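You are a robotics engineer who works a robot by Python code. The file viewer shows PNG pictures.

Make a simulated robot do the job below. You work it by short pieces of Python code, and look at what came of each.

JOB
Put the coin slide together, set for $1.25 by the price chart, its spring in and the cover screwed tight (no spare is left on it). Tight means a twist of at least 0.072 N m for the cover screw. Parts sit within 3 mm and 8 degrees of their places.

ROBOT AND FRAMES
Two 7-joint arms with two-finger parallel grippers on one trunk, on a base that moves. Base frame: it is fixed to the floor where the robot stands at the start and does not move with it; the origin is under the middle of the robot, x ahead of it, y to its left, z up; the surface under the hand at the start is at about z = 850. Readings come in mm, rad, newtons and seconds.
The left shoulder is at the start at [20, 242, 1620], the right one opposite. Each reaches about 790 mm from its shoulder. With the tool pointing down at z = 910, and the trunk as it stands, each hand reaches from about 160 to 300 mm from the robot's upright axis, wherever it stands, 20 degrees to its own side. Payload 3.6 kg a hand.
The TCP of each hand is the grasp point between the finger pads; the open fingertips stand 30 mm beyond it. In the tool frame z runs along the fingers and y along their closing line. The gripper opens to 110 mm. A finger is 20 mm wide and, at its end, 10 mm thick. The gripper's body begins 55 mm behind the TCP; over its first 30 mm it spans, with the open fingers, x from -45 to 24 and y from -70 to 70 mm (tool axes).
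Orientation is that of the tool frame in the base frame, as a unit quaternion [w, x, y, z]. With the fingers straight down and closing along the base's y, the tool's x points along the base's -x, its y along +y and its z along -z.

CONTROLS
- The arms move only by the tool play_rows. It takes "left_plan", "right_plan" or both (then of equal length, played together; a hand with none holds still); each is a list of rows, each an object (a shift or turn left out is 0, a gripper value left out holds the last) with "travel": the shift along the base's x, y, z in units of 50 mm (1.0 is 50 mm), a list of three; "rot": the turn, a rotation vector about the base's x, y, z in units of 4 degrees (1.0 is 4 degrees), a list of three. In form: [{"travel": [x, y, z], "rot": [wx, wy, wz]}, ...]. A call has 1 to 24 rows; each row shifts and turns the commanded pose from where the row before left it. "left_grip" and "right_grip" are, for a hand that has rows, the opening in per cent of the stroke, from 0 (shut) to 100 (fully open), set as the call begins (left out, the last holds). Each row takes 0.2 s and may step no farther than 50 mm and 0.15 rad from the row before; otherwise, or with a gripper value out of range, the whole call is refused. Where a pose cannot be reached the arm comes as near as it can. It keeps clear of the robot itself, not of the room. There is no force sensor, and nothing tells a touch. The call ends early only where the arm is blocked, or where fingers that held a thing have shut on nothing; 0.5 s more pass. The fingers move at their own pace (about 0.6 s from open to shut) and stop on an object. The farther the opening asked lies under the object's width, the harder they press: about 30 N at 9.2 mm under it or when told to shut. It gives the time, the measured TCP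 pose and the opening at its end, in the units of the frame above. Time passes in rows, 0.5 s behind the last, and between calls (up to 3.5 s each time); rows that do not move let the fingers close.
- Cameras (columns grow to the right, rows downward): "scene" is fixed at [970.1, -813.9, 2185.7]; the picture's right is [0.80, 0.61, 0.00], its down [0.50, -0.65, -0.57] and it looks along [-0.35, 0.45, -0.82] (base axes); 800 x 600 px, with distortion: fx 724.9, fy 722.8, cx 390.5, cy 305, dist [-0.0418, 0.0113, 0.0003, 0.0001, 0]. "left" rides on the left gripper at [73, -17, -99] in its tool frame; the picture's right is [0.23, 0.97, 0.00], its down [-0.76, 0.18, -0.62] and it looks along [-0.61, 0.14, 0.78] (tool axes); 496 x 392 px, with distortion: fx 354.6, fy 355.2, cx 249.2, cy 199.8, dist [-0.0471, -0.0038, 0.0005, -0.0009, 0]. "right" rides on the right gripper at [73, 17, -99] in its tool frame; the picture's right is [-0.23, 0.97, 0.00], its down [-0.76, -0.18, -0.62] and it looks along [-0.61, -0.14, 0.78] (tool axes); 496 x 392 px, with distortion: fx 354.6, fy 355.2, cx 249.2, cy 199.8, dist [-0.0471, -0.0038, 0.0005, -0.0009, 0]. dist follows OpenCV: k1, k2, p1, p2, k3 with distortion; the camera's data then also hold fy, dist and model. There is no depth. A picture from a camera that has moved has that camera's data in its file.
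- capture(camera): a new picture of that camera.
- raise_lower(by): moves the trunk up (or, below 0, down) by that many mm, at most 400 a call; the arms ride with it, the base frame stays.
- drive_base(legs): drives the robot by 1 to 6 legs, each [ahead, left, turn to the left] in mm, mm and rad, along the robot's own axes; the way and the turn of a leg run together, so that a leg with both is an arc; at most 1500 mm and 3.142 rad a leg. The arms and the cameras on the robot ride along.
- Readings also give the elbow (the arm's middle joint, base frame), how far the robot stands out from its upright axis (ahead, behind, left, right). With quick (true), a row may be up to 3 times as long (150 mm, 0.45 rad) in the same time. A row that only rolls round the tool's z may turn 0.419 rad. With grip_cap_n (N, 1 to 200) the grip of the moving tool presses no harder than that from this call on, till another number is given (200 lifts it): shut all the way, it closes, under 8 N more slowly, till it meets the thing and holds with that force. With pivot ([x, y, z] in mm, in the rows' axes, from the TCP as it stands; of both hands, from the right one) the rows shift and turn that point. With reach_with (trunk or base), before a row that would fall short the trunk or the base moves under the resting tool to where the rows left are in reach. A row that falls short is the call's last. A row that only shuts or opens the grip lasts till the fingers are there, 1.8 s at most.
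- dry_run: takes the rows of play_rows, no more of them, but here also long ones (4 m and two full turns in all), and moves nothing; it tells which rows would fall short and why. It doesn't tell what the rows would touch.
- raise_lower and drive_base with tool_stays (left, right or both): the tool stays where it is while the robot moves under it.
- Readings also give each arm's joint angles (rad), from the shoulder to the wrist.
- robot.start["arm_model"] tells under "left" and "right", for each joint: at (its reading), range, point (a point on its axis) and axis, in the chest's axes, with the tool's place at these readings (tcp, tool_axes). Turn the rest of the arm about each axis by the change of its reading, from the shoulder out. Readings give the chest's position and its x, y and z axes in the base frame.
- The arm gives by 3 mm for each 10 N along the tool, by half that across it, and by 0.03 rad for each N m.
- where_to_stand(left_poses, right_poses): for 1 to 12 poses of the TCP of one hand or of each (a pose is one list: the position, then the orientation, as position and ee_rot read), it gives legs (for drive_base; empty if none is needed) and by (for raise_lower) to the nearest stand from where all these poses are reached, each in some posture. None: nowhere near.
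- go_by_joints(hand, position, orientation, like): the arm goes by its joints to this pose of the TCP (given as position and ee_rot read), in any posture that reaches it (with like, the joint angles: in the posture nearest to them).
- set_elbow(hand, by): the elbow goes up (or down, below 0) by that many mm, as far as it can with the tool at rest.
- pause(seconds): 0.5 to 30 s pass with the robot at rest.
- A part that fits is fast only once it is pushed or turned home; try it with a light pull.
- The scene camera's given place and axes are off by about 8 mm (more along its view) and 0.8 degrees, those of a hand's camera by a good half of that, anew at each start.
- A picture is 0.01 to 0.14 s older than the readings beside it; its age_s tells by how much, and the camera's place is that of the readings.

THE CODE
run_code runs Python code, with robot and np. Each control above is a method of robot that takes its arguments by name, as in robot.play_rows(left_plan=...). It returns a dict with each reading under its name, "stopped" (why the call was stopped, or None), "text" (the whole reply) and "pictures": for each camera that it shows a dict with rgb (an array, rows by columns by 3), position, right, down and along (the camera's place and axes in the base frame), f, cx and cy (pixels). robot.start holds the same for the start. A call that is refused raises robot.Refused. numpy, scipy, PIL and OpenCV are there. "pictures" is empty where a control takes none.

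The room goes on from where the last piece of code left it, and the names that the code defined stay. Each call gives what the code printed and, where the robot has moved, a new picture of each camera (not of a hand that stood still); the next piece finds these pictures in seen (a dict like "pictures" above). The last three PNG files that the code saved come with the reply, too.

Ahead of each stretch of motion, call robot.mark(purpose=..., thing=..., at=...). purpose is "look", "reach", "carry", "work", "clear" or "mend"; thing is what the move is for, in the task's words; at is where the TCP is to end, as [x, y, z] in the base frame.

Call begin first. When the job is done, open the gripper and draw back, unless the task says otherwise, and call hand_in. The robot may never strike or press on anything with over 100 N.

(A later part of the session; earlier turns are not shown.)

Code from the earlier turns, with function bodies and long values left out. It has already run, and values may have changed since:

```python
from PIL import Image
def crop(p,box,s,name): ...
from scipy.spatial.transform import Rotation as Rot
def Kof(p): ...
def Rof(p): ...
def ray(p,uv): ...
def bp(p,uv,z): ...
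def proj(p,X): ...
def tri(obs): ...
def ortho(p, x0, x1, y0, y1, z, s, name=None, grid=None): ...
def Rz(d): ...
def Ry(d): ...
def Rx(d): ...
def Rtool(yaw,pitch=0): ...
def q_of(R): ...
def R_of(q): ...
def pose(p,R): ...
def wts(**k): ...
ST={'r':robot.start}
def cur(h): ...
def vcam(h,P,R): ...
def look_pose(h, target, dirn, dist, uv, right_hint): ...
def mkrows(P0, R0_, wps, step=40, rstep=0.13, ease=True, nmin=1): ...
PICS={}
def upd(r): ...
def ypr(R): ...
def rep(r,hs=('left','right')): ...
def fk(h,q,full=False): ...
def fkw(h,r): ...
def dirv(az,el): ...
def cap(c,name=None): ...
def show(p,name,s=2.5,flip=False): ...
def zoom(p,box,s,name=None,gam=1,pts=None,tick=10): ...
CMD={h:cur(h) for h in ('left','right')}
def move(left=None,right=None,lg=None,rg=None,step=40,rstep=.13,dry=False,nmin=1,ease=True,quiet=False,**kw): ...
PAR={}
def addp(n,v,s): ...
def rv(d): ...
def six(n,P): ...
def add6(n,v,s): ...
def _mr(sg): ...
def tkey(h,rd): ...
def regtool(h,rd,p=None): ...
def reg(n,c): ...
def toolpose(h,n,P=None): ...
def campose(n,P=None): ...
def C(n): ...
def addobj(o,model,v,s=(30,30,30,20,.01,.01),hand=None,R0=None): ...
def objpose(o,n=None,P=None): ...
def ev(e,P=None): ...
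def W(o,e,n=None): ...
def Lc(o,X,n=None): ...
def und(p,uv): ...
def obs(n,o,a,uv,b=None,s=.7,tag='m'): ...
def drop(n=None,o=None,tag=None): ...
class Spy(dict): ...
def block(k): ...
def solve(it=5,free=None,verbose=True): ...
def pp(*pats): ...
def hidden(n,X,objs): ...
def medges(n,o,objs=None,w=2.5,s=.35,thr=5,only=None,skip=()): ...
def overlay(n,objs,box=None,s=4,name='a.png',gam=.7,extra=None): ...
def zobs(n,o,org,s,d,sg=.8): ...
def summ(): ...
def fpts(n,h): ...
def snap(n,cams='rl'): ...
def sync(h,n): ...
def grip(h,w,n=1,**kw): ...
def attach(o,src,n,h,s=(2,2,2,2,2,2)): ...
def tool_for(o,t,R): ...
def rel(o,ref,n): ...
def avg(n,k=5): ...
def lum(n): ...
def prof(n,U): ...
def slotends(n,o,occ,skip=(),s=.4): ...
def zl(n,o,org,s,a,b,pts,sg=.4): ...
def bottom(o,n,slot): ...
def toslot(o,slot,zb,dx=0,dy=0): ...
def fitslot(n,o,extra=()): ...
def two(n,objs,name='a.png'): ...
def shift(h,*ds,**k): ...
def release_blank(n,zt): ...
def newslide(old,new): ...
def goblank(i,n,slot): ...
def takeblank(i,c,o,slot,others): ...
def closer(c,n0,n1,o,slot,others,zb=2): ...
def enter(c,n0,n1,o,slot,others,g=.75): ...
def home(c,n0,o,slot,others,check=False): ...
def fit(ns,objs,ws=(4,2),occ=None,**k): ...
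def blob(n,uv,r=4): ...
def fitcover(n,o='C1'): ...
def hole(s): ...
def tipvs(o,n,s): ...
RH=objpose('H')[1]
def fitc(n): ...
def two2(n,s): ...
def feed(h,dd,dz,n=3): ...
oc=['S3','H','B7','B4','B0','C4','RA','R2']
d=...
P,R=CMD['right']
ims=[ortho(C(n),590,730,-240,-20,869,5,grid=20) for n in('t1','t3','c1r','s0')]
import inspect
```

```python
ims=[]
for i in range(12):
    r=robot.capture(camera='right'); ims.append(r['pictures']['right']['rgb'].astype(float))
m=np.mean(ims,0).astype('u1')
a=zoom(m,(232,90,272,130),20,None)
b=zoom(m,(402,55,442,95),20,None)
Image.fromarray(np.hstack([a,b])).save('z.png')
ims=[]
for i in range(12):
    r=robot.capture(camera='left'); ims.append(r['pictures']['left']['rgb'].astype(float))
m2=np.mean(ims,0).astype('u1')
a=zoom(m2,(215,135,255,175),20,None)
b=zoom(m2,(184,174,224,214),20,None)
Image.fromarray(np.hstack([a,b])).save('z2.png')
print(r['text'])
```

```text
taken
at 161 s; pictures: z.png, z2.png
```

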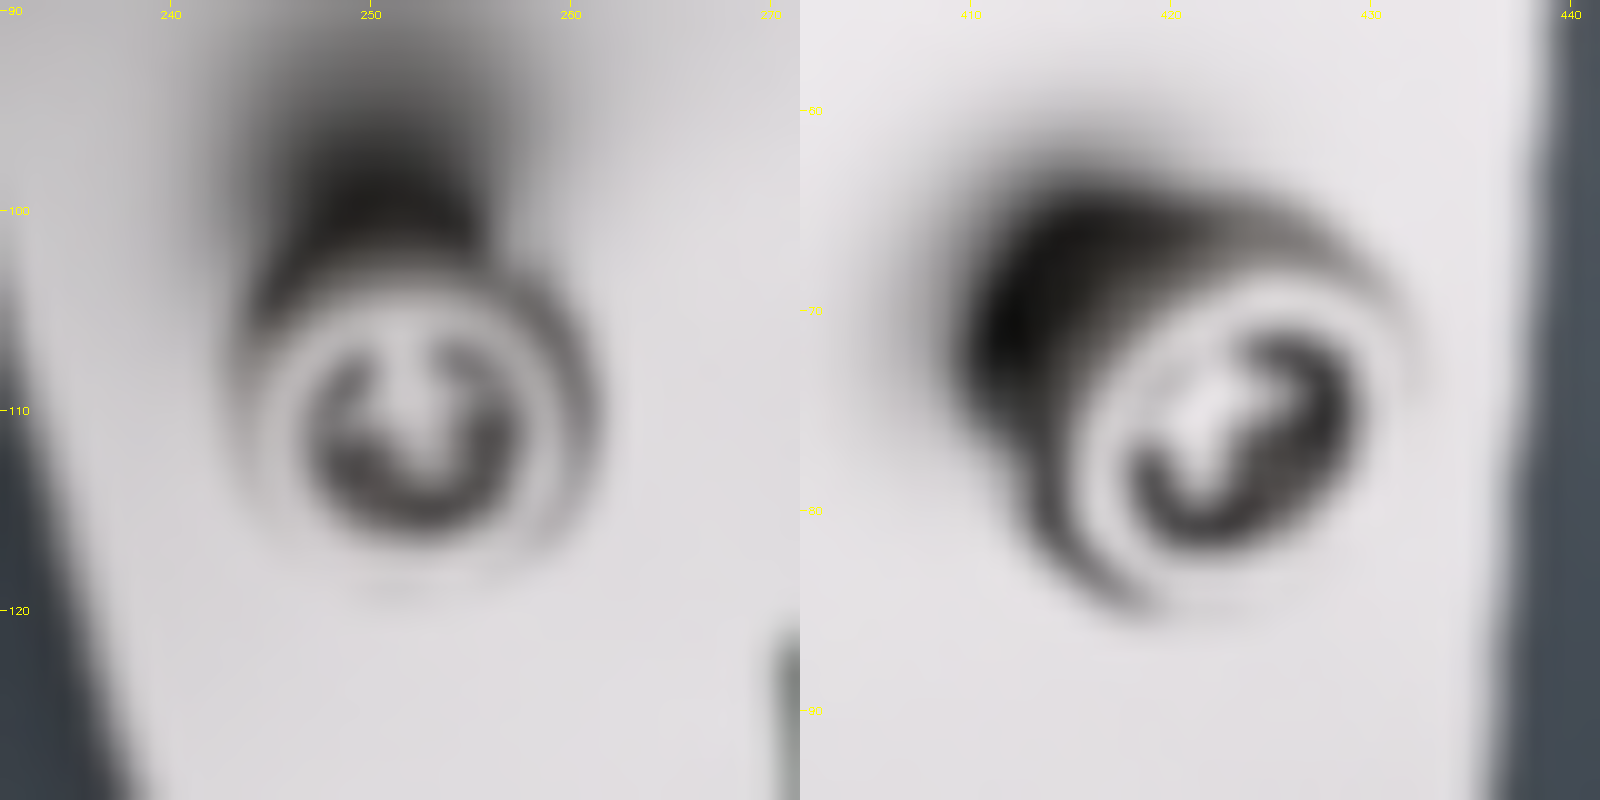

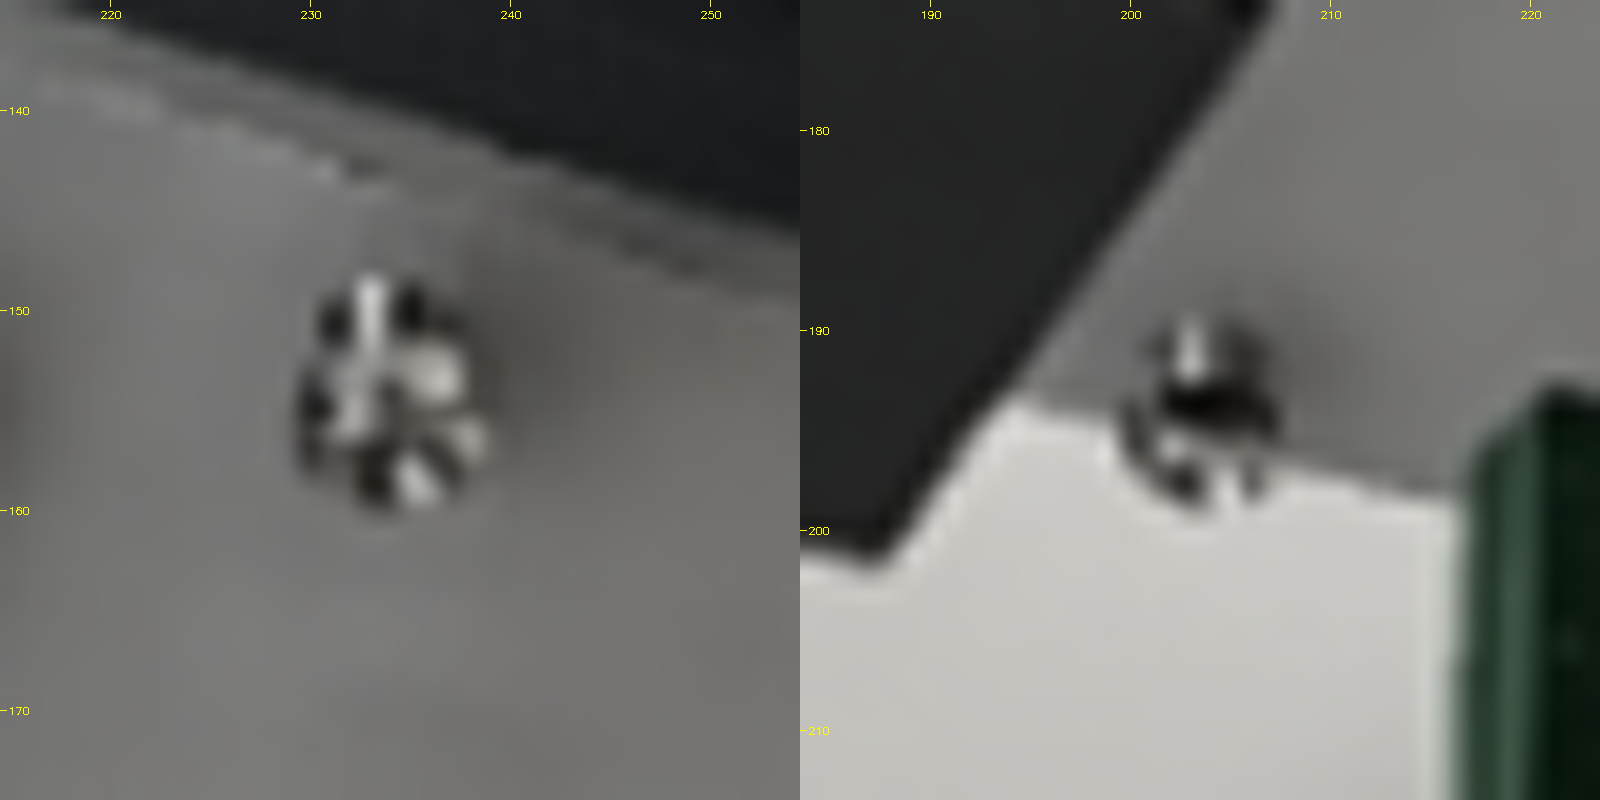

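```python
butt=np.array([688,-229,869.]);tip=np.array([608,-46,865.]);dd=(tip-butt)/np.linalg.norm(tip-butt)
G=butt+dd*84;print(G,np.degrees(np.arctan2(dd[1],dd[0])))
wp=[((400,100,975),Rtool(160)),((G[0],G[1],950),Rtool(113.6))]
move(right=wp,dry=True)
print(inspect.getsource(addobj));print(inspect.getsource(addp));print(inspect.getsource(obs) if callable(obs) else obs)
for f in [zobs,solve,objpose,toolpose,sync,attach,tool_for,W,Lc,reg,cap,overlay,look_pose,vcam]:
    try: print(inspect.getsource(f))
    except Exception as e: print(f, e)
zoom(PICS['j0s'],(430,330,520,440),10,'z.png')
```

```text
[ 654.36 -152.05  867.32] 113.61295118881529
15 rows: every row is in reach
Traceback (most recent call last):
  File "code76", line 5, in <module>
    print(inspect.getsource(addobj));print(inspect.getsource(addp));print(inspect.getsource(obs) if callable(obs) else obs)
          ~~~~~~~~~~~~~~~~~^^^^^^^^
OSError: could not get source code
at 161 s; pictures: scene
```

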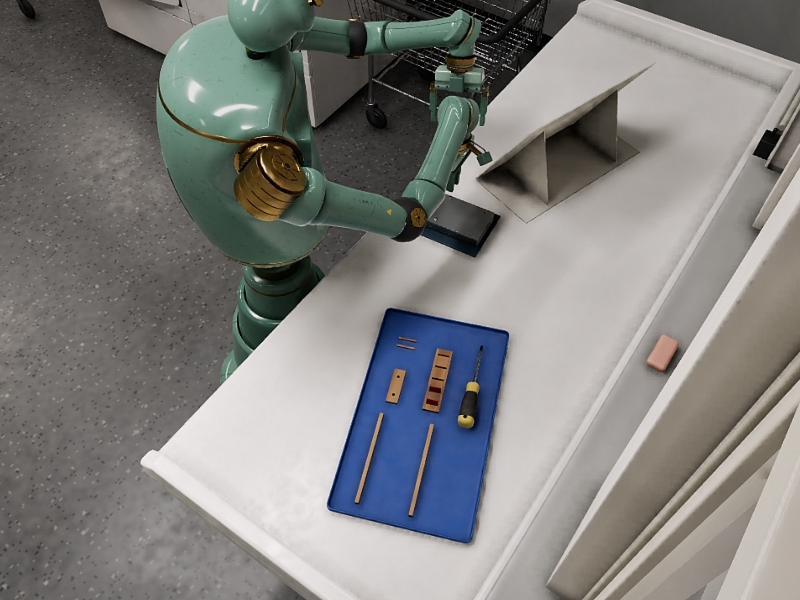

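```python
robot.mark(purpose='reach',thing='screwdriver',at=[654,-152,886])
wp=[((400,115,972),Rtool(165)),((640,-140,958),Rtool(116)),((G[0],G[1],940),Rtool(113.6))]
move(right=wp,rg=50)
snap('j1','rs');avg('j1r',5)
zoom(PICS['j1r'],(0,0,496,392),3,'z.png',.7,tick=20)
```

```text
t 164.2 stopped None base [37.5, -100.1, 0.794] chest [57.7, -79.4, 1285.3]
  right [654.1, -153.2, 940.5] [114.08  -0.22   0.13] w 50.0 q [0.339, 1.152, -0.393, 1.672, 1.738, -1.84, -0.363]
  err [-0.26 -1.15  0.5 ] fk err [-0.11 -0.38  1.1 ] rot [-0.25  0.03  0.48]
at 164 s; pictures: scene, right, z.png
```

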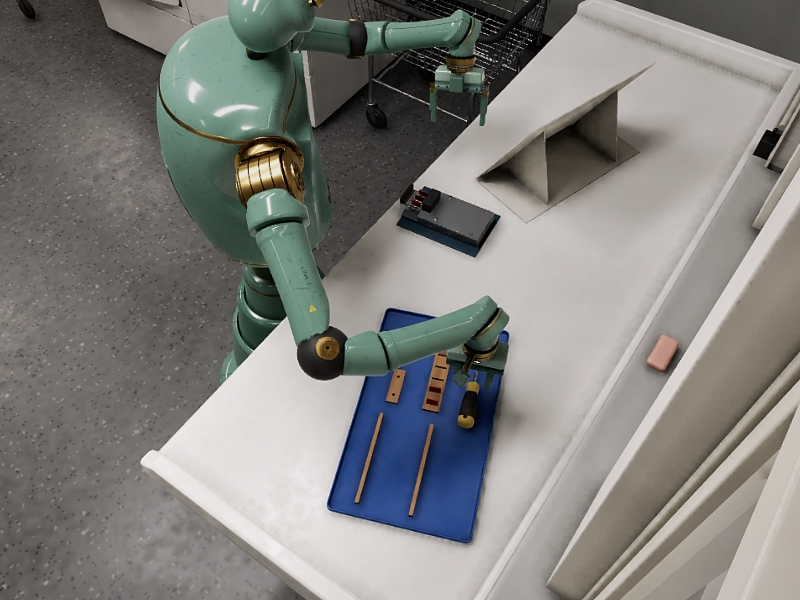

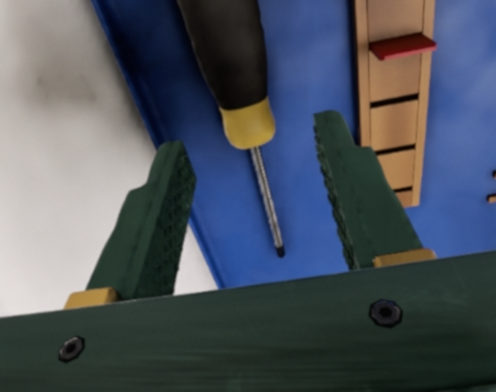

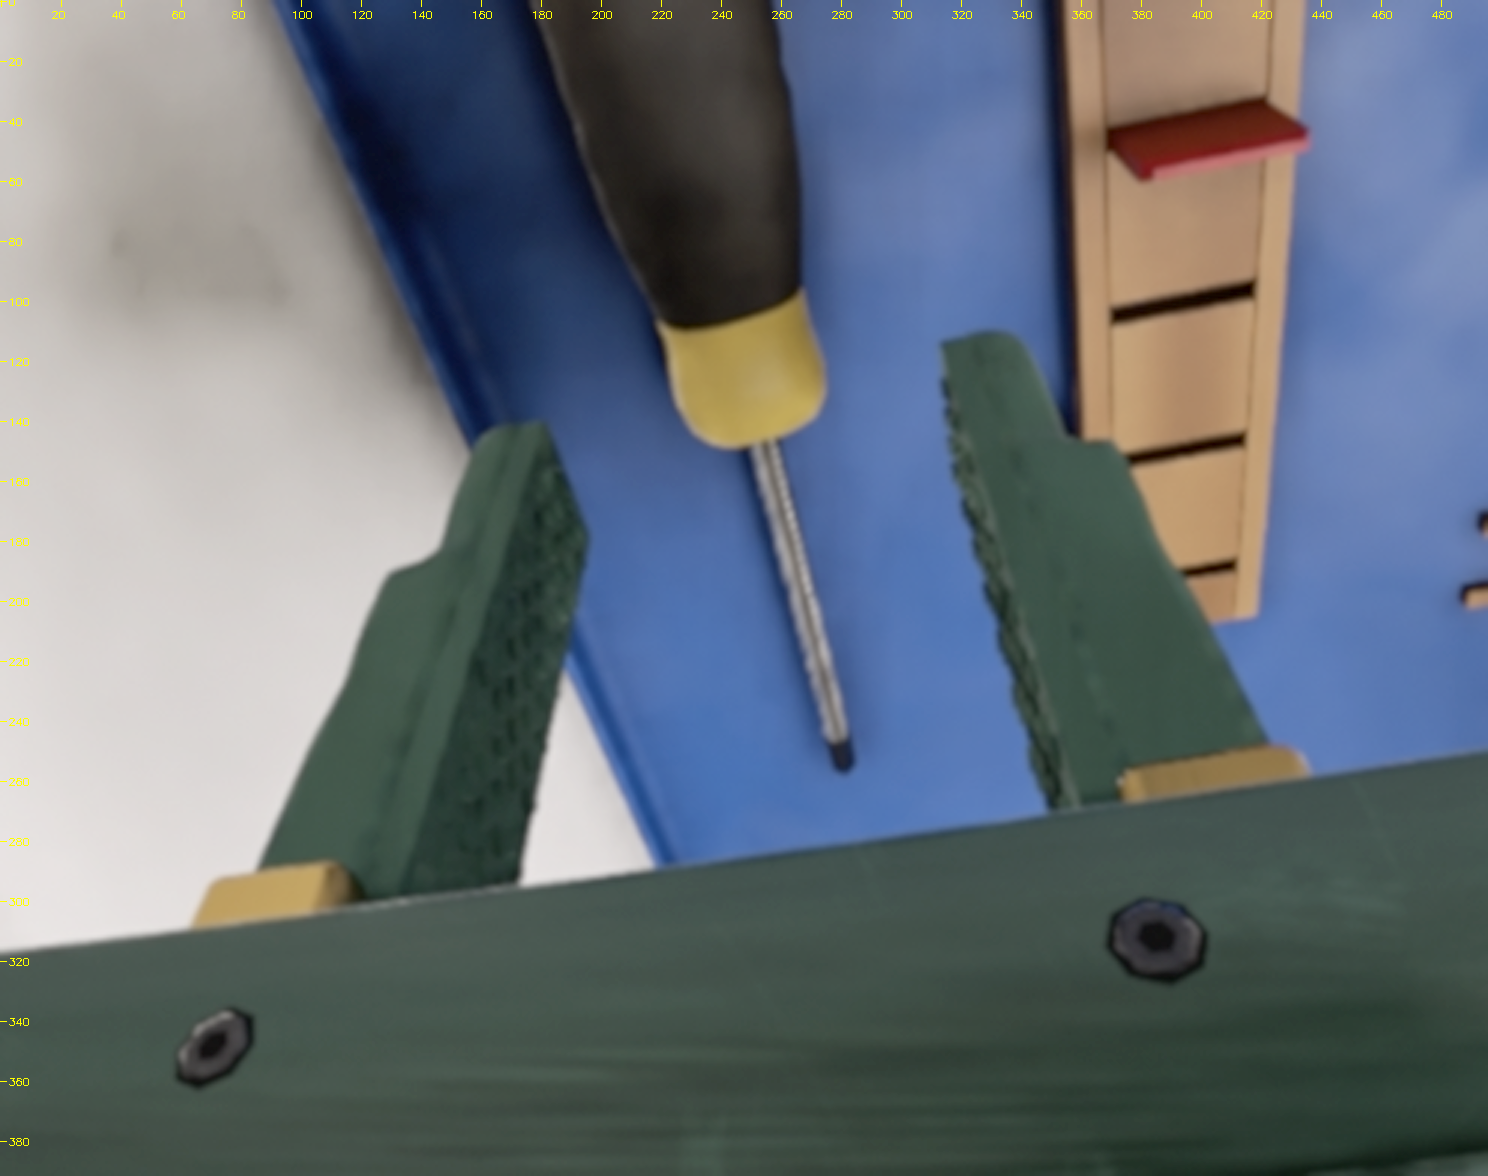

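```python
fit(['j1r'],['K'])
print(toolpose('right','j1r')[0],ypr(toolpose('right','j1r')[1]))
c=C('j1r')
for nm,uv,z in [('tip',(280.5,256),865),('shaft0',(255,146.5),866.5),('neck',(243,101),867),('mid',(218.5,0),868),('colL',(224.5,133),867),('colR',(274.5,124),867),('nL',(219,107),867),('nR',(267,95),867)]:
    print(nm,bp(c,uv,z))
# which pictures show the driver best
out=[]
for n,p in PICS.items():
    if p.get('cam') not in('right','left'):continue
    try:c=C(n)
    except Exception as e: continue
    pts=np.array([butt,butt+dd*100,tip]);uv=proj(c,pts);d=(pts-c['position'])@c['along']
    ok=(d>0)&(uv[:,0]>0)&(uv[:,0]<496)&(uv[:,1]>0)&(uv[:,1]<290)
    if ok.sum()>=2: out.append(n);print(n,ok,uv.round().tolist(),d.round())
```

```text
[ 654.28 -152.76  940.6 ] [114.03  -0.22   0.23]
tip [610.97 -45.94 865.  ]
shaft0 [ 646.95 -129.1   866.5 ]
neck [ 658.22 -153.51  867.  ]
mid [ 676.74 -195.96  868.  ]
colL [ 664.46 -134.16  867.  ]
colR [ 639.88 -144.46  867.  ]
nL [ 669.44 -148.02  867.  ]
nR [ 647.24 -158.92  867.  ]
chart1 [False  True  True] [[-5.0, 190.0], [7.0, 179.0], [21.0, 166.0]] [909. 849. 788.]
chart2 [ True  True  True] [[53.0, 259.0], [66.0, 247.0], [81.0, 233.0]] [933. 872. 811.]
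t1 [ True  True  True] [[252.0, 130.0], [329.0, 141.0], [402.0, 152.0]] [436. 448. 459.]
t2 [ True  True  True] [[252.0, 194.0], [352.0, 206.0], [443.0, 217.0]] [335. 347. 358.]
t3 [ True  True  True] [[252.0, 194.0], [352.0, 206.0], [443.0, 217.0]] [335. 347. 358.]
L0 [ True  True  True] [[15.0, 168.0], [76.0, 156.0], [141.0, 144.0]] [518. 508. 498.]
h5 [False  True  True] [[251.0, 301.0], [261.0, 289.0], [273.0, 273.0]] [871. 788. 706.]
a5l [False  True  True] [[251.0, 301.0], [260.0, 289.0], [272.0, 273.0]] [872. 789. 706.]
a6l [False  True  True] [[251.0, 302.0], [260.0, 289.0], [272.0, 273.0]] [872. 789. 706.]
a7l [False  True  True] [[251.0, 302.0], [260.0, 289.0], [272.0, 274.0]] [871. 788. 705.]
a8l [False  True  True] [[250.0, 301.0], [260.0, 289.0], [272.0, 273.0]] [871. 788. 705.]
a9l [False  True  True] [[251.0, 301.0], [260.0, 289.0], [272.0, 273.0]] [871. 788. 706.]
b1r [ True  True  True] [[41.0, 262.0], [182.0, 238.0], [342.0, 210.0]] [234. 221. 209.]
b2r [False  True  True] [[21.0, 300.0], [176.0, 276.0], [355.0, 247.0]] [210. 198. 186.]
b3r [False  True  True] [[18.0, 297.0], [173.0, 275.0], [354.0, 248.0]] [210. 197. 185.]
b4r [ True  True  True] [[40.0, 259.0], [181.0, 236.0], [342.0, 210.0]] [233. 221. 209.]
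b5l [False  True  True] [[251.0, 302.0], [261.0, 289.0], [273.0, 274.0]] [871. 788. 706.]
b6l [False  True  True] [[251.0, 302.0], [260.0, 289.0], [272.0, 274.0]] [871. 788. 705.]
b7l [False  True  True] [[251.0, 302.0], [260.0, 289.0], [272.0, 274.0]] [871. 788. 705.]
b8l [False  True  True] [[251.0, 302.0], [261.0, 289.0], [273.0, 273.0]] [870. 788. 705.]
b9l [False  True  True] [[250.0, 302.0], [260.0, 289.0], [272.0, 274.0]] [870. 787. 705.]
c1r [ True  True  True] [[75.0, 267.0], [227.0, 241.0], [398.0, 211.0]] [223. 210. 198.]
c3r [False  True  True] [[61.0, 292.0], [225.0, 268.0], [411.0, 240.0]] [206. 194. 182.]
c4r [ True  True  True] [[79.0, 260.0], [229.0, 236.0], [398.0, 209.0]] [226. 214. 202.]
c5l [False  True  True] [[251.0, 302.0], [260.0, 289.0], [272.0, 274.0]] [870. 787. 705.]
c6l [False  True  True] [[251.0, 302.0], [260.0, 289.0], [273.0, 274.0]] [870. 788. 705.]
c7l [False  True  True] [[251.0, 302.0], [260.0, 289.0], [272.0, 274.0]] [870. 787. 705.]
c7bl [False  True  True] [[251.0, 302.0], [260.0, 289.0], [273.0, 274.0]] [870. 787. 705.]
c8l [False  True  True] [[251.0, 302.0], [260.0, 289.0], [272.0, 274.0]] [870. 787. 705.]
c9l [False  True  True] [[251.0, 302.0], [260.0, 289.0], [272.0, 274.0]] [870. 787. 705.]
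d1r [ True  True  True] [[119.0, 258.0], [278.0, 233.0], [452.0, 204.0]] [219. 207. 196.]
d3r [ True  True  True] [[107.0, 285.0], [279.0, 259.0], [472.0, 228.0]] [201. 189. 177.]
d4r [ True  True  True] [[121.0, 251.0], [277.0, 225.0], [450.0, 196.0]] [222. 210. 197.]
d5l [False  True  True] [[251.0, 302.0], [260.0, 289.0], [272.0, 274.0]] [870. 788. 705.]
d6l [False  True  True] [[251.0, 302.0], [260.0, 289.0], [272.0, 274.0]] [870. 788. 705.]
d7l [False  True  True] [[251.0, 302.0], [260.0, 289.0], [272.0, 274.0]] [870. 788. 705.]
d8l [False  True  True] [[251.0, 302.0], [261.0, 289.0], [273.0, 273.0]] [871. 788. 705.]
d9l [False  True  True] [[251.0, 302.0], [260.0, 289.0], [272.0, 274.0]] [871. 788. 705.]
e5l [False  True  True] [[251.0, 302.0], [260.0, 289.0], [272.0, 274.0]] [871. 788. 705.]
e6l [False  True  True] [[251.0, 302.0], [260.0, 289.0], [272.0, 273.0]] [871. 788. 705.]
e7l [False  True  True] [[251.0, 302.0], [260.0, 289.0], [272.0, 273.0]] [871. 788. 705.]
e8l [False  True  True] [[251.0, 301.0], [260.0, 289.0], [272.0, 273.0]] [871. 788. 705.]
e9l [False  True  True] [[251.0, 302.0], [260.0, 289.0], [272.0, 274.0]] [871. 788. 705.]
f5l [False  True  True] [[250.0, 302.0], [260.0, 289.0], [272.0, 274.0]] [870. 788. 705.]
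f6l [False  True  True] [[251.0, 302.0], [260.0, 289.0], [272.0, 274.0]] [870. 787. 705.]
f7l [False  True  True] [[250.0, 302.0], [260.0, 289.0], [272.0, 274.0]] [871. 788. 705.]
f8l [False  True  True] [[251.0, 302.0], [260.0, 289.0], [272.0, 274.0]] [871. 788. 705.]
f9l [False  True  True] [[250.0, 301.0], [260.0, 289.0], [272.0, 273.0]] [871. 788. 705.]
g5l [False  True  True] [[250.0, 302.0], [260.0, 289.0], [272.0, 274.0]] [871. 788. 705.]
g6l [False  True  True] [[251.0, 301.0], [260.0, 289.0], [272.0, 273.0]] [871. 788. 705.]
g7l [False  True  True] [[250.0, 301.0], [260.0, 289.0], [272.0, 273.0]] [871. 788. 705.]
g8l [False  True  True] [[250.0, 301.0], [260.0, 289.0], [272.0, 273.0]] [871. 788. 705.]
g9l [False  True  True] [[250.0, 301.0], [260.0, 289.0], [272.0, 273.0]] [871. 788. 705.]
i5l [False  True  True] [[250.0, 301.0], [260.0, 289.0], [272.0, 273.0]] [871. 788. 705.]
i6l [False  True  True] [[250.0, 301.0], [260.0, 289.0], [272.0, 273.0]] [871. 788. 705.]
i7l [False  True  True] [[250.0, 302.0], [260.0, 289.0], [272.0, 274.0]] [871. 788. 705.]
i8l [False  True  True] [[250.0, 301.0], [260.0, 289.0], [272.0, 273.0]] [871. 788. 705.]
i9l [False  True  True] [[250.0, 301.0], [260.0, 289.0], [272.0, 273.0]] [871. 788. 705.]
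j0l [False  True  True] [[250.0, 301.0], [260.0, 289.0], [272.0, 273.0]] [871. 788. 705.]
j1r [False  True  True] [[201.0, -103.0], [256.0, 133.0], [285.0, 257.0]] [124. 186. 249.]
at 164 s; pictures: none, as the robot has not moved
```

```python
zoom(PICS['t2r' if 't2r' in PICS else 't2'],(235,160,465,245),7,'z.png',.6)
zoom(PICS['d1r'],(100,170,480,300),4,'z2.png',.6)
zoom(PICS['j1s'],(450,340,495,440),11,'z3.png',.6)
```

```text
at 164 s; pictures: z.png, z2.png, z3.png
```

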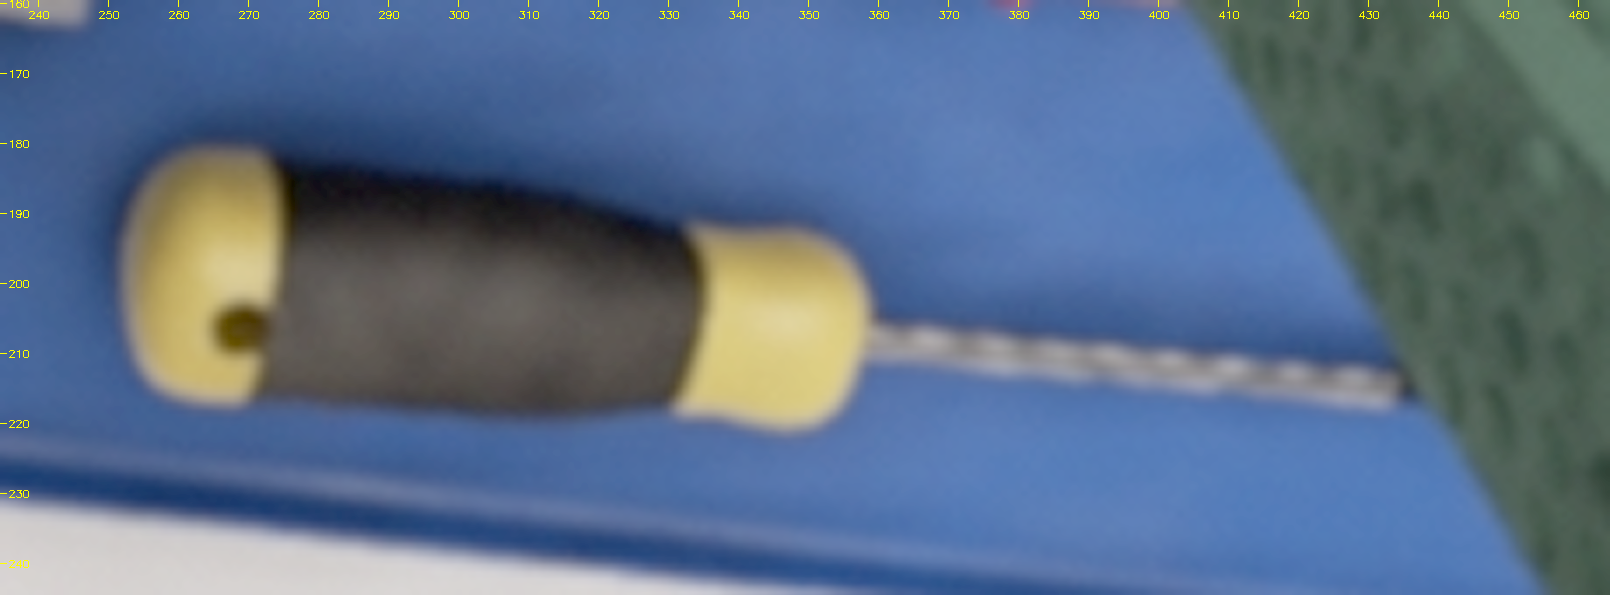

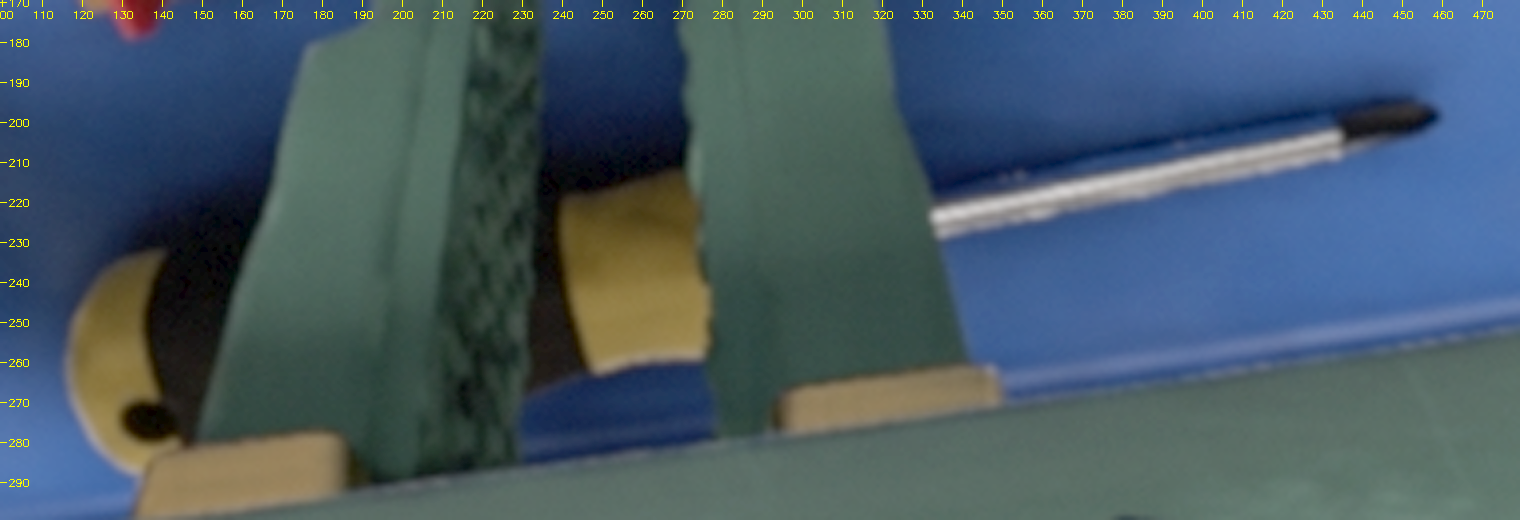

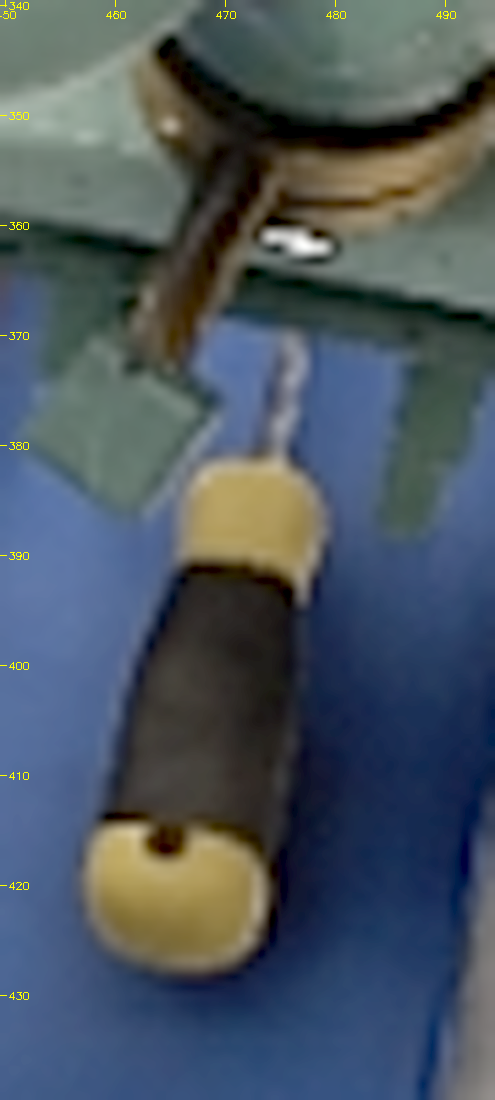

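```python
T1,e=tri([(C('d1r'),(459,198)),(C('j1r'),(280.7,256.5))]);print('tip',T1,e)
T2,e=tri([(C('d1r'),(434.5,205)),(C('j1r'),(278.7,244)),(C('t2'),(434,215))]);print('black',T2,e)
T3,e=tri([(C('d1r'),(116,260)),(C('t2'),(252,196.5))]);print('butt',T3,e)
T4,e=tri([(C('d1r'),(136,274.5)),(C('t2'),(269,206.5))]);print('hole',T4,e)
def plane(c,u1,u2):
    n=np.cross(ray(c,u1),ray(c,u2));n/=np.linalg.norm(n);return n,n@c['position']
def line3(pls):
    A=np.array([p[0] for p in pls]);b=np.array([p[1] for p in pls]);d=np.linalg.svd(A)[2][-1]
    return A,b,d
A,b,d=line3([plane(C('d1r'),(334,224),(434,205)),plane(C('j1r'),(255,146.5),(278.7,245)),plane(C('t2'),(360,208.2),(433,215))])
if d@dd<0:d=-d
for X in (T3,G,T1):
    p=np.linalg.lstsq(np.vstack([A,d]),np.r_[b,d@X],rcond=None)[0];print(p)
print(d,np.degrees(np.arctan2(d[1],d[0])),np.degrees(np.arcsin(d[2])))
```

```text
tip [608.1  -37.51 857.43] [[0.0, 0.0], [0.0, -0.0]]
black [613.48 -52.01 860.44] [[-0.1, -0.7], [0.1, 0.9], [-0.6, 0.0]]
butt [ 687.24 -229.32  872.51] [[0.6, 1.9], [-0.1, -1.3]]
hole [ 681.43 -214.45  884.68] [[0.2, 0.4], [-0.0, -0.3]]
[ 690.2  -228.06  871.96]
[ 656.66 -151.06  867.04]
[607.28 -37.72 859.79]
[-0.4   0.92 -0.06] 113.5384331369112 -3.3561673860725545
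at 164 s; pictures: none, as the robot has not moved
```

```python
Rg=Rtool(113.5,-3);AX=np.array([657.2,-151.2,867]);PG=AX-18.5*Rg[:,2];print(PG)
DRV0=dict(Rg=Rg,PG=PG,butt=np.array([690.2,-228.1,872]),tip=np.array([607.5,-37.6,859.5]))
AZ=132.
RH=Rtool(AZ+180,-90);HX=np.array([372,126,1022.]);PH=HX-18.5*RH[:,2];print(PH)
def swingtwist(f_sw,f_tw):
    ax=np.array([np.sin(np.radians(AZ)),-np.cos(np.radians(AZ)),0])
    return Rot.from_rotvec(ax*np.radians(90*f_sw)).as_matrix()@Rtool(113.5+(AZ+180-113.5)*f_tw,-3*(1-f_tw))
print(np.abs(swingtwist(1,1)-RH).max())
P1=PG+[0,0,55]
def upright_path():
    w=[(P1,Rg)]
    for f in np.linspace(0,1,13)[1:]:
        P=P1+(PH-P1)*f;P[2]=P1[2]+(PH[2]-P1[2])*np.sin(min(f*1.6,1)*np.pi/2)
        w.append((P,swingtwist(f**1.4,f)))
    return w
def longrows(P,R,w):
    rows=[]
    for p,r in w:
        rows.append({'travel':((np.array(p)-P)/50).tolist(),'rot':(np.degrees(Rot.from_matrix(r@R.T).as_rotvec())/4).tolist()});P,R=np.array(p,float),r
    return rows
w=[(PG,Rg)]+upright_path()+[((357,142,932),RH)]
print(robot.dry_run(right_plan=longrows(*CMD['right'],w))['text'])
RL=Rtool(AZ-90)
wl=[((260,330,1120),Rtool(-40,10)),((330,200,1150),Rtool(10)),((HX[0],HX[1],1150),RL),((HX[0],HX[1],1076),RL),((327,175.7,1076),Rtool(88))]+[((327,175.7,1066),Rtool(88-55*i)) for i in range(1,7)]
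print(robot.dry_run(left_plan=longrows(*CMD['left'],wl))['text'])
# own IK for the look of the posture
def ikpath(h,w,q0,n=6):
    r=ST['r'];Cc=np.array(r['chest axes']).T;c0=np.array(r['chest position']);q=np.array(q0,float);out=[]
    P0,R0=fk(h,q);P0=Cc@P0+c0;R0=Cc@R0
    for P,R in w:
        for k in range(1,n+1):
            Pt=P0+(np.array(P)-P0)*k/n;Rt=Rot.from_rotvec(Rot.from_matrix(R@R0.T).as_rotvec()*k/n).as_matrix()@R0
            for it in range(4):
                def e(q):
                    a,b=fk(h,q);return np.r_[(Cc@a+c0-Pt)/200,Rot.from_matrix(Cc@b@Rt.T).as_rotvec()]
                e0=e(q);J=np.array([(e(q+1e-5*np.eye(7)[i])-e0)/1e-5 for i in range(7)]).T
                q=q-J.T@np.linalg.solve(J@J.T+1e-5*np.eye(6),e0)
        P0,R0=np.array(P,float),R
        pts=fk(h,q,True)[2];out.append(q.copy());print(np.round(q,2),'elbow',np.round(Cc@pts[3]+c0),'wrist',np.round(Cc@pts[5]+c0))
    return out
_=ikpath('right',w,ST['r']['right_joint angles']);print()
_=ikpath('left',wl,ST['r']['left_joint angles'])
```

```text
[ 656.81 -150.31  885.47]
[ 384.38  112.25 1022.  ]
5.603115751035102e-16
right hand would fall short: row 13, 14, 15 (row 13: the arm would meet the robot's body; short by 3.0 mm and 0.035 rad; another posture of the arm reaches the last pose; with reach_with the robot looks for a place from which the rows are in reach)
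every row is in reach
[ 0.34  1.03 -0.44  1.56  1.56 -1.78 -0.42] elbow [ 479. -367. 1126.] wrist [ 653. -141. 1075.]
[ 0.38  1.13 -0.43  1.67  1.71 -1.9  -0.31] elbow [ 490. -379. 1155.] wrist [ 653. -141. 1130.]
[ 0.38  1.13 -0.41  1.76  1.78 -1.93 -0.5 ] elbow [ 491. -379. 1156.] wrist [ 634. -128. 1147.]
[ 0.38  1.13 -0.38  1.83  1.85 -1.94 -0.73] elbow [ 491. -379. 1155.] wrist [ 621. -120. 1163.]
[ 0.37  1.1  -0.34  1.88  1.93 -1.94 -0.97] elbow [ 489. -376. 1150.] wrist [ 610. -114. 1175.]
[ 0.35  1.06 -0.28  1.92  2.   -1.93 -1.24] elbow [ 485. -371. 1139.] wrist [ 602. -110. 1182.]
[ 0.33  0.99 -0.21  1.94  2.06 -1.92 -1.51] elbow [ 478. -364. 1121.] wrist [ 594. -106. 1182.]
[ 0.3   0.9  -0.15  1.95  2.11 -1.92 -1.79] elbow [ 466. -352. 1097.] wrist [ 588. -101. 1176.]
[ 0.26  0.77 -0.08  1.95  2.14 -1.93 -2.08] elbow [ 448. -335. 1069.] wrist [ 581.  -95. 1162.]
[ 0.23  0.63 -0.02  1.94  2.16 -1.95 -2.39] elbow [ 422. -314. 1039.] wrist [ 572.  -88. 1140.]
[ 0.2   0.47  0.03  1.92  2.18 -1.97 -2.71] elbow [ 391. -288. 1013.] wrist [ 562.  -78. 1115.]
[ 0.18  0.3   0.08  1.88  2.21 -2.01 -3.04] elbow [ 355. -258.  992.] wrist [ 549.  -65. 1086.]
[ 0.16  0.13  0.13  1.83  2.23 -2.05 -3.38] elbow [ 315. -225.  979.] wrist [ 532.  -49. 1055.]
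[ 0.15 -0.04  0.19  1.76  2.27 -2.1  -3.73] elbow [ 276. -191.  975.] wrist [ 512.  -29. 1022.]
[ 0.17 -0.18  0.25  1.46  2.1  -2.14 -4.04] elbow [ 248. -160.  980.] wrist [484.   1. 932.]

[ 1.28  0.6  -1.01  1.8   2.24 -2.27  0.43] elbow [ -31.  398. 1202.] wrist [ 235.  351. 1307.]
[ 1.68  0.22 -1.44  1.67  2.35 -2.11  1.56] elbow [  88.  353. 1299.] wrist [ 330.  200. 1340.]
[ 1.79 -0.02 -1.56  1.51  2.35 -1.93  2.1 ] elbow [ 140.  298. 1331.] wrist [ 372.  126. 1340.]
[ 1.63 -0.02 -1.62  1.52  2.15 -1.85  2.07] elbow [ 142.  301. 1280.] wrist [ 372.  126. 1266.]
[ 1.75  0.18 -1.75  1.73  2.16 -1.68  2.78] elbow [  97.  345. 1313.] wrist [ 327.  176. 1266.]
[ 1.6   0.19 -1.61  1.72  2.11 -1.86  1.9 ] elbow [  95.  348. 1268.] wrist [ 327.  176. 1256.]
[ 1.47  0.19 -1.46  1.72  2.1  -2.05  1.03] elbow [  93.  344. 1233.] wrist [ 327.  176. 1256.]
[ 1.34  0.16 -1.32  1.72  2.12 -2.27  0.17] elbow [  92.  334. 1197.] wrist [ 327.  176. 1256.]
[ 1.21  0.12 -1.18  1.72  2.17 -2.52 -0.66] elbow [  93.  318. 1163.] wrist [ 327.  176. 1256.]
[ 1.1   0.07 -1.06  1.72  2.31 -2.84 -1.41] elbow [  94.  298. 1135.] wrist [ 327.  176. 1256.]
[ 1.07  0.05 -1.01  1.72  2.59 -3.17 -2.07] elbow [  95.  290. 1126.] wrist [ 327.  176. 1256.]
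at 164 s; pictures: scene
```

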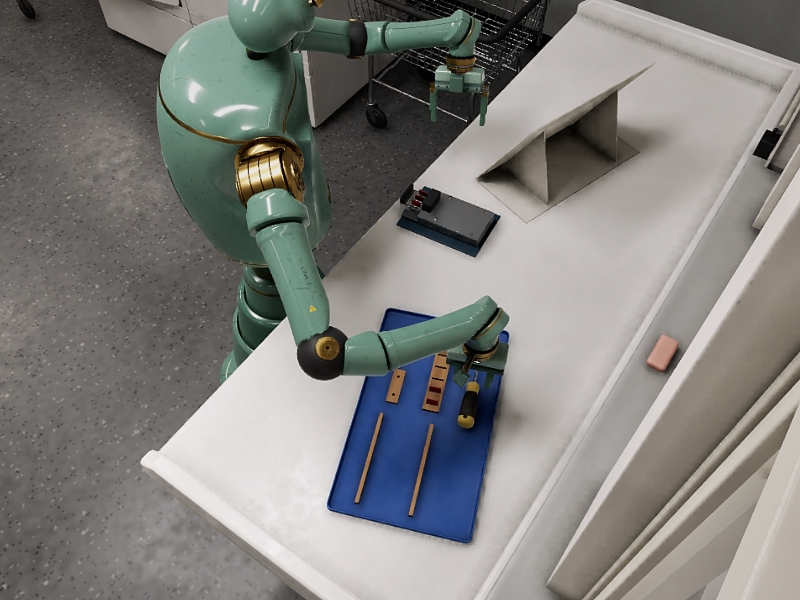

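```python
def swingtwist(f_sw,f_tw):
    ax=np.array([np.sin(np.radians(AZ)),-np.cos(np.radians(AZ)),0])
    return Rot.from_rotvec(ax*np.radians(90*f_sw)).as_matrix()@Rtool(113.5+(AZ-180-113.5)*f_tw,-3*(1-f_tw))
for AZ in (132.,115.,100.):
    RH=Rtool(AZ+180,-90);a=np.array([np.cos(np.radians(AZ)),np.sin(np.radians(AZ)),0])
    HX=np.array([327,175.7,1022.])-67*a;PH=HX-18.5*RH[:,2]
    w=[(PG,Rg)]+upright_path()+[(np.array([327,175.7,932.])-45*a,RH)]
    print(AZ,robot.dry_run(right_plan=longrows(*CMD['right'],w))['text'])
    _=ikpath('right',w,ST['r']['right_joint angles']);print()
```

```text
132.0 every row is in reach
[ 0.34  1.03 -0.44  1.56  1.56 -1.78 -0.42] elbow [ 479. -367. 1126.] wrist [ 653. -141. 1075.]
[ 0.38  1.13 -0.43  1.67  1.71 -1.9  -0.31] elbow [ 490. -379. 1155.] wrist [ 653. -141. 1130.]
[ 0.42  1.14 -0.46  1.74  1.81 -1.94  0.02] elbow [ 494. -377. 1160.] wrist [ 639. -126. 1147.]
[ 0.46  1.15 -0.48  1.8   1.91 -1.93  0.31] elbow [ 497. -375. 1165.] wrist [ 628. -116. 1163.]
[ 0.49  1.15 -0.5   1.84  2.   -1.9   0.57] elbow [ 500. -373. 1168.] wrist [ 619. -109. 1174.]
[ 0.51  1.15 -0.5   1.87  2.07 -1.83  0.8 ] elbow [ 501. -371. 1168.] wrist [ 611. -104. 1181.]
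[ 0.51  1.14 -0.5   1.9   2.13 -1.73  1.01] elbow [ 501. -370. 1166.] wrist [ 604. -100. 1181.]
[ 0.49  1.12 -0.5   1.91  2.17 -1.62  1.19] elbow [ 499. -368. 1160.] wrist [ 596.  -95. 1175.]
[ 0.46  1.09 -0.5   1.92  2.21 -1.5   1.35] elbow [ 495. -365. 1149.] wrist [ 587.  -91. 1161.]
[ 0.42  1.05 -0.51  1.92  2.24 -1.37  1.49] elbow [ 489. -360. 1134.] wrist [ 577.  -84. 1140.]
[ 0.39  0.98 -0.52  1.9   2.29 -1.26  1.6 ] elbow [ 480. -353. 1116.] wrist [ 564.  -76. 1115.]
[ 0.36  0.91 -0.54  1.88  2.36 -1.17  1.7 ] elbow [ 469. -342. 1095.] wrist [ 550.  -64. 1086.]
[ 0.33  0.81 -0.57  1.83  2.46 -1.11  1.78] elbow [ 455. -327. 1072.] wrist [ 532.  -49. 1055.]
[ 0.32  0.7  -0.6   1.76  2.59 -1.09  1.84] elbow [ 437. -308. 1048.] wrist [ 511.  -29. 1022.]
[ 0.31  0.49 -0.66  1.46  2.56 -1.18  1.66] elbow [ 399. -263. 1013.] wrist [484.   1. 932.]

115.0 every row is in reach
[ 0.34  1.03 -0.44  1.56  1.56 -1.78 -0.42] elbow [ 479. -367. 1126.] wrist [ 653. -141. 1075.]
[ 0.38  1.13 -0.43  1.67  1.71 -1.9  -0.31] elbow [ 490. -379. 1155.] wrist [ 653. -141. 1130.]
[ 0.4   1.15 -0.45  1.76  1.79 -1.91  0.04] elbow [ 492. -381. 1162.] wrist [ 635. -129. 1147.]
[ 0.41  1.18 -0.45  1.84  1.87 -1.87  0.35] elbow [ 494. -384. 1169.] wrist [ 619. -123. 1163.]
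[ 0.4   1.2  -0.44  1.92  1.92 -1.79  0.62] elbow [ 494. -388. 1174.] wrist [ 604. -120. 1175.]
[ 0.38  1.21 -0.42  1.98  1.95 -1.67  0.87] elbow [ 493. -392. 1177.] wrist [ 589. -119. 1181.]
[ 0.33  1.22 -0.39  2.04  1.96 -1.52  1.09] elbow [ 490. -396. 1177.] wrist [ 575. -120. 1182.]
[ 0.27  1.21 -0.36  2.09  1.96 -1.36  1.28] elbow [ 485. -400. 1172.] wrist [ 560. -121. 1175.]
[ 0.2   1.18 -0.34  2.13  1.94 -1.2   1.46] elbow [ 478. -402. 1160.] wrist [ 544. -120. 1161.]
[ 0.14  1.12 -0.33  2.15  1.92 -1.04  1.62] elbow [ 467. -402. 1141.] wrist [ 526. -118. 1140.]
[ 0.09  1.03 -0.34  2.15  1.91 -0.91  1.75] elbow [ 452. -397. 1116.] wrist [ 508. -113. 1115.]
[ 0.05  0.93 -0.36  2.14  1.95 -0.8   1.84] elbow [ 433. -389. 1088.] wrist [ 488. -105. 1086.]
[ 0.02  0.8  -0.39  2.1   2.05 -0.73  1.88] elbow [ 408. -375. 1057.] wrist [ 467.  -92. 1055.]
[-0.01  0.65 -0.41  2.03  2.21 -0.72  1.88] elbow [ 376. -355. 1027.] wrist [ 443.  -74. 1022.]
[ 0.03  0.41 -0.46  1.69  2.27 -0.87  1.63] elbow [ 332. -304.  992.] wrist [426. -37. 932.]

100.0 every row is in reach
[ 0.34  1.03 -0.44  1.56  1.56 -1.78 -0.42] elbow [ 479. -367. 1126.] wrist [ 653. -141. 1075.]
[ 0.38  1.13 -0.43  1.67  1.71 -1.9  -0.31] elbow [ 490. -379. 1155.] wrist [ 653. -141. 1130.]
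[ 0.39  1.16 -0.44  1.78  1.78 -1.89  0.07] elbow [ 491. -383. 1163.] wrist [ 631. -130. 1147.]
[ 0.37  1.2  -0.43  1.88  1.82 -1.82  0.4 ] elbow [ 492. -390. 1172.] wrist [ 610. -126. 1163.]
[ 0.34  1.23 -0.41  1.98  1.84 -1.71  0.69] elbow [ 490. -397. 1179.] wrist [ 589. -125. 1175.]
[ 0.28  1.26 -0.36  2.08  1.83 -1.56  0.97] elbow [ 487. -405. 1185.] wrist [ 567. -127. 1182.]
[ 0.2   1.27 -0.31  2.16  1.78 -1.38  1.23] elbow [ 483. -412. 1187.] wrist [ 545. -130. 1182.]
[ 0.1   1.26 -0.26  2.24  1.7  -1.2   1.48] elbow [ 476. -419. 1182.] wrist [ 523. -133. 1176.]
[ 0.    1.2  -0.21  2.3   1.59 -1.04  1.73] elbow [ 464. -422. 1164.] wrist [ 499. -135. 1162.]
[-0.08  1.09 -0.19  2.33  1.47 -0.92  1.95] elbow [ 442. -422. 1131.] wrist [ 476. -135. 1140.]
[-0.15  0.93 -0.19  2.35  1.39 -0.83  2.12] elbow [ 409. -417. 1091.] wrist [ 451. -132. 1115.]
[-0.2   0.76 -0.21  2.33  1.36 -0.72  2.21] elbow [ 369. -407. 1055.] wrist [ 426. -125. 1086.]
[-0.23  0.62 -0.26  2.29  1.44 -0.59  2.2 ] elbow [ 332. -393. 1029.] wrist [ 401. -113. 1055.]
[-0.24  0.49 -0.34  2.2   1.71 -0.49  2.03] elbow [ 301. -375. 1010.] wrist [ 375.  -96. 1022.]
[-0.18  0.25 -0.34  1.82  2.   -0.65  1.6 ] elbow [ 257. -318.  983.] wrist [368. -56. 932.]
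at 164 s; pictures: scene
```

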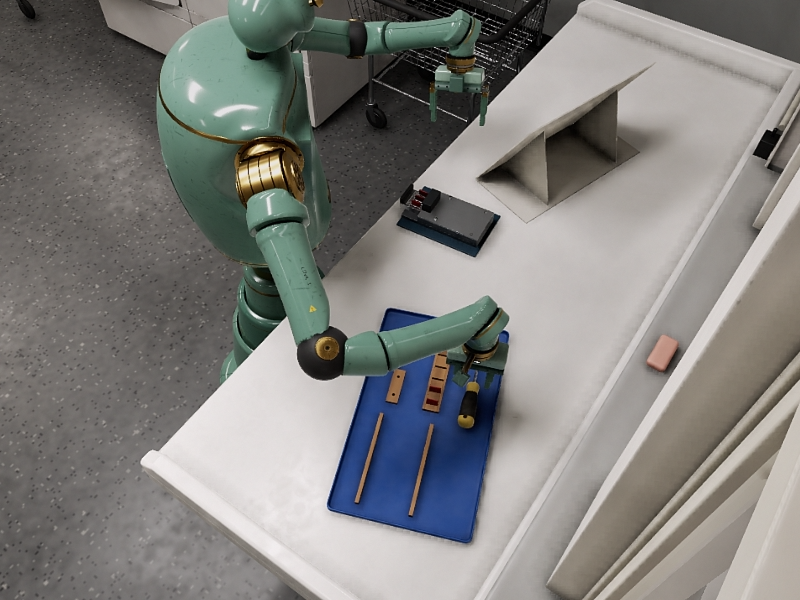

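```python
robot.mark(purpose='reach',thing='screwdriver',at=PG.round().tolist())
move(right=[(PG+[0,0,20],Rg),(PG,Rg)],step=22)
snap('j2','r')
grip('right',0,grip_cap_n=30)
snap('j3','r')
a=zoom(PICS['j2r'],(100,0,400,320),3,None,.7,tick=20);b=zoom(PICS['j3r'],(100,0,400,320),3,None,.7,tick=20)
Image.fromarray(np.hstack([a,b])).save('z.png')
```

```text
t 165.5 stopped None base [37.5, -100.2, 0.794] chest [57.6, -79.4, 1285.4]
  right [656.0, -152.9, 886.3] [113.77  -3.27   0.19] w 50.0 q [0.339, 1.042, -0.449, 1.562, 1.567, -1.777, -0.415]
  err [-0.81 -2.59  0.83] fk err [-0.66 -1.41  1.77] rot [-0.33  0.07  0.26]
grip right 27.4 None [656.5, -152.8, 886.8] t 166.0
at 166 s; pictures: scene, right, z.png
```

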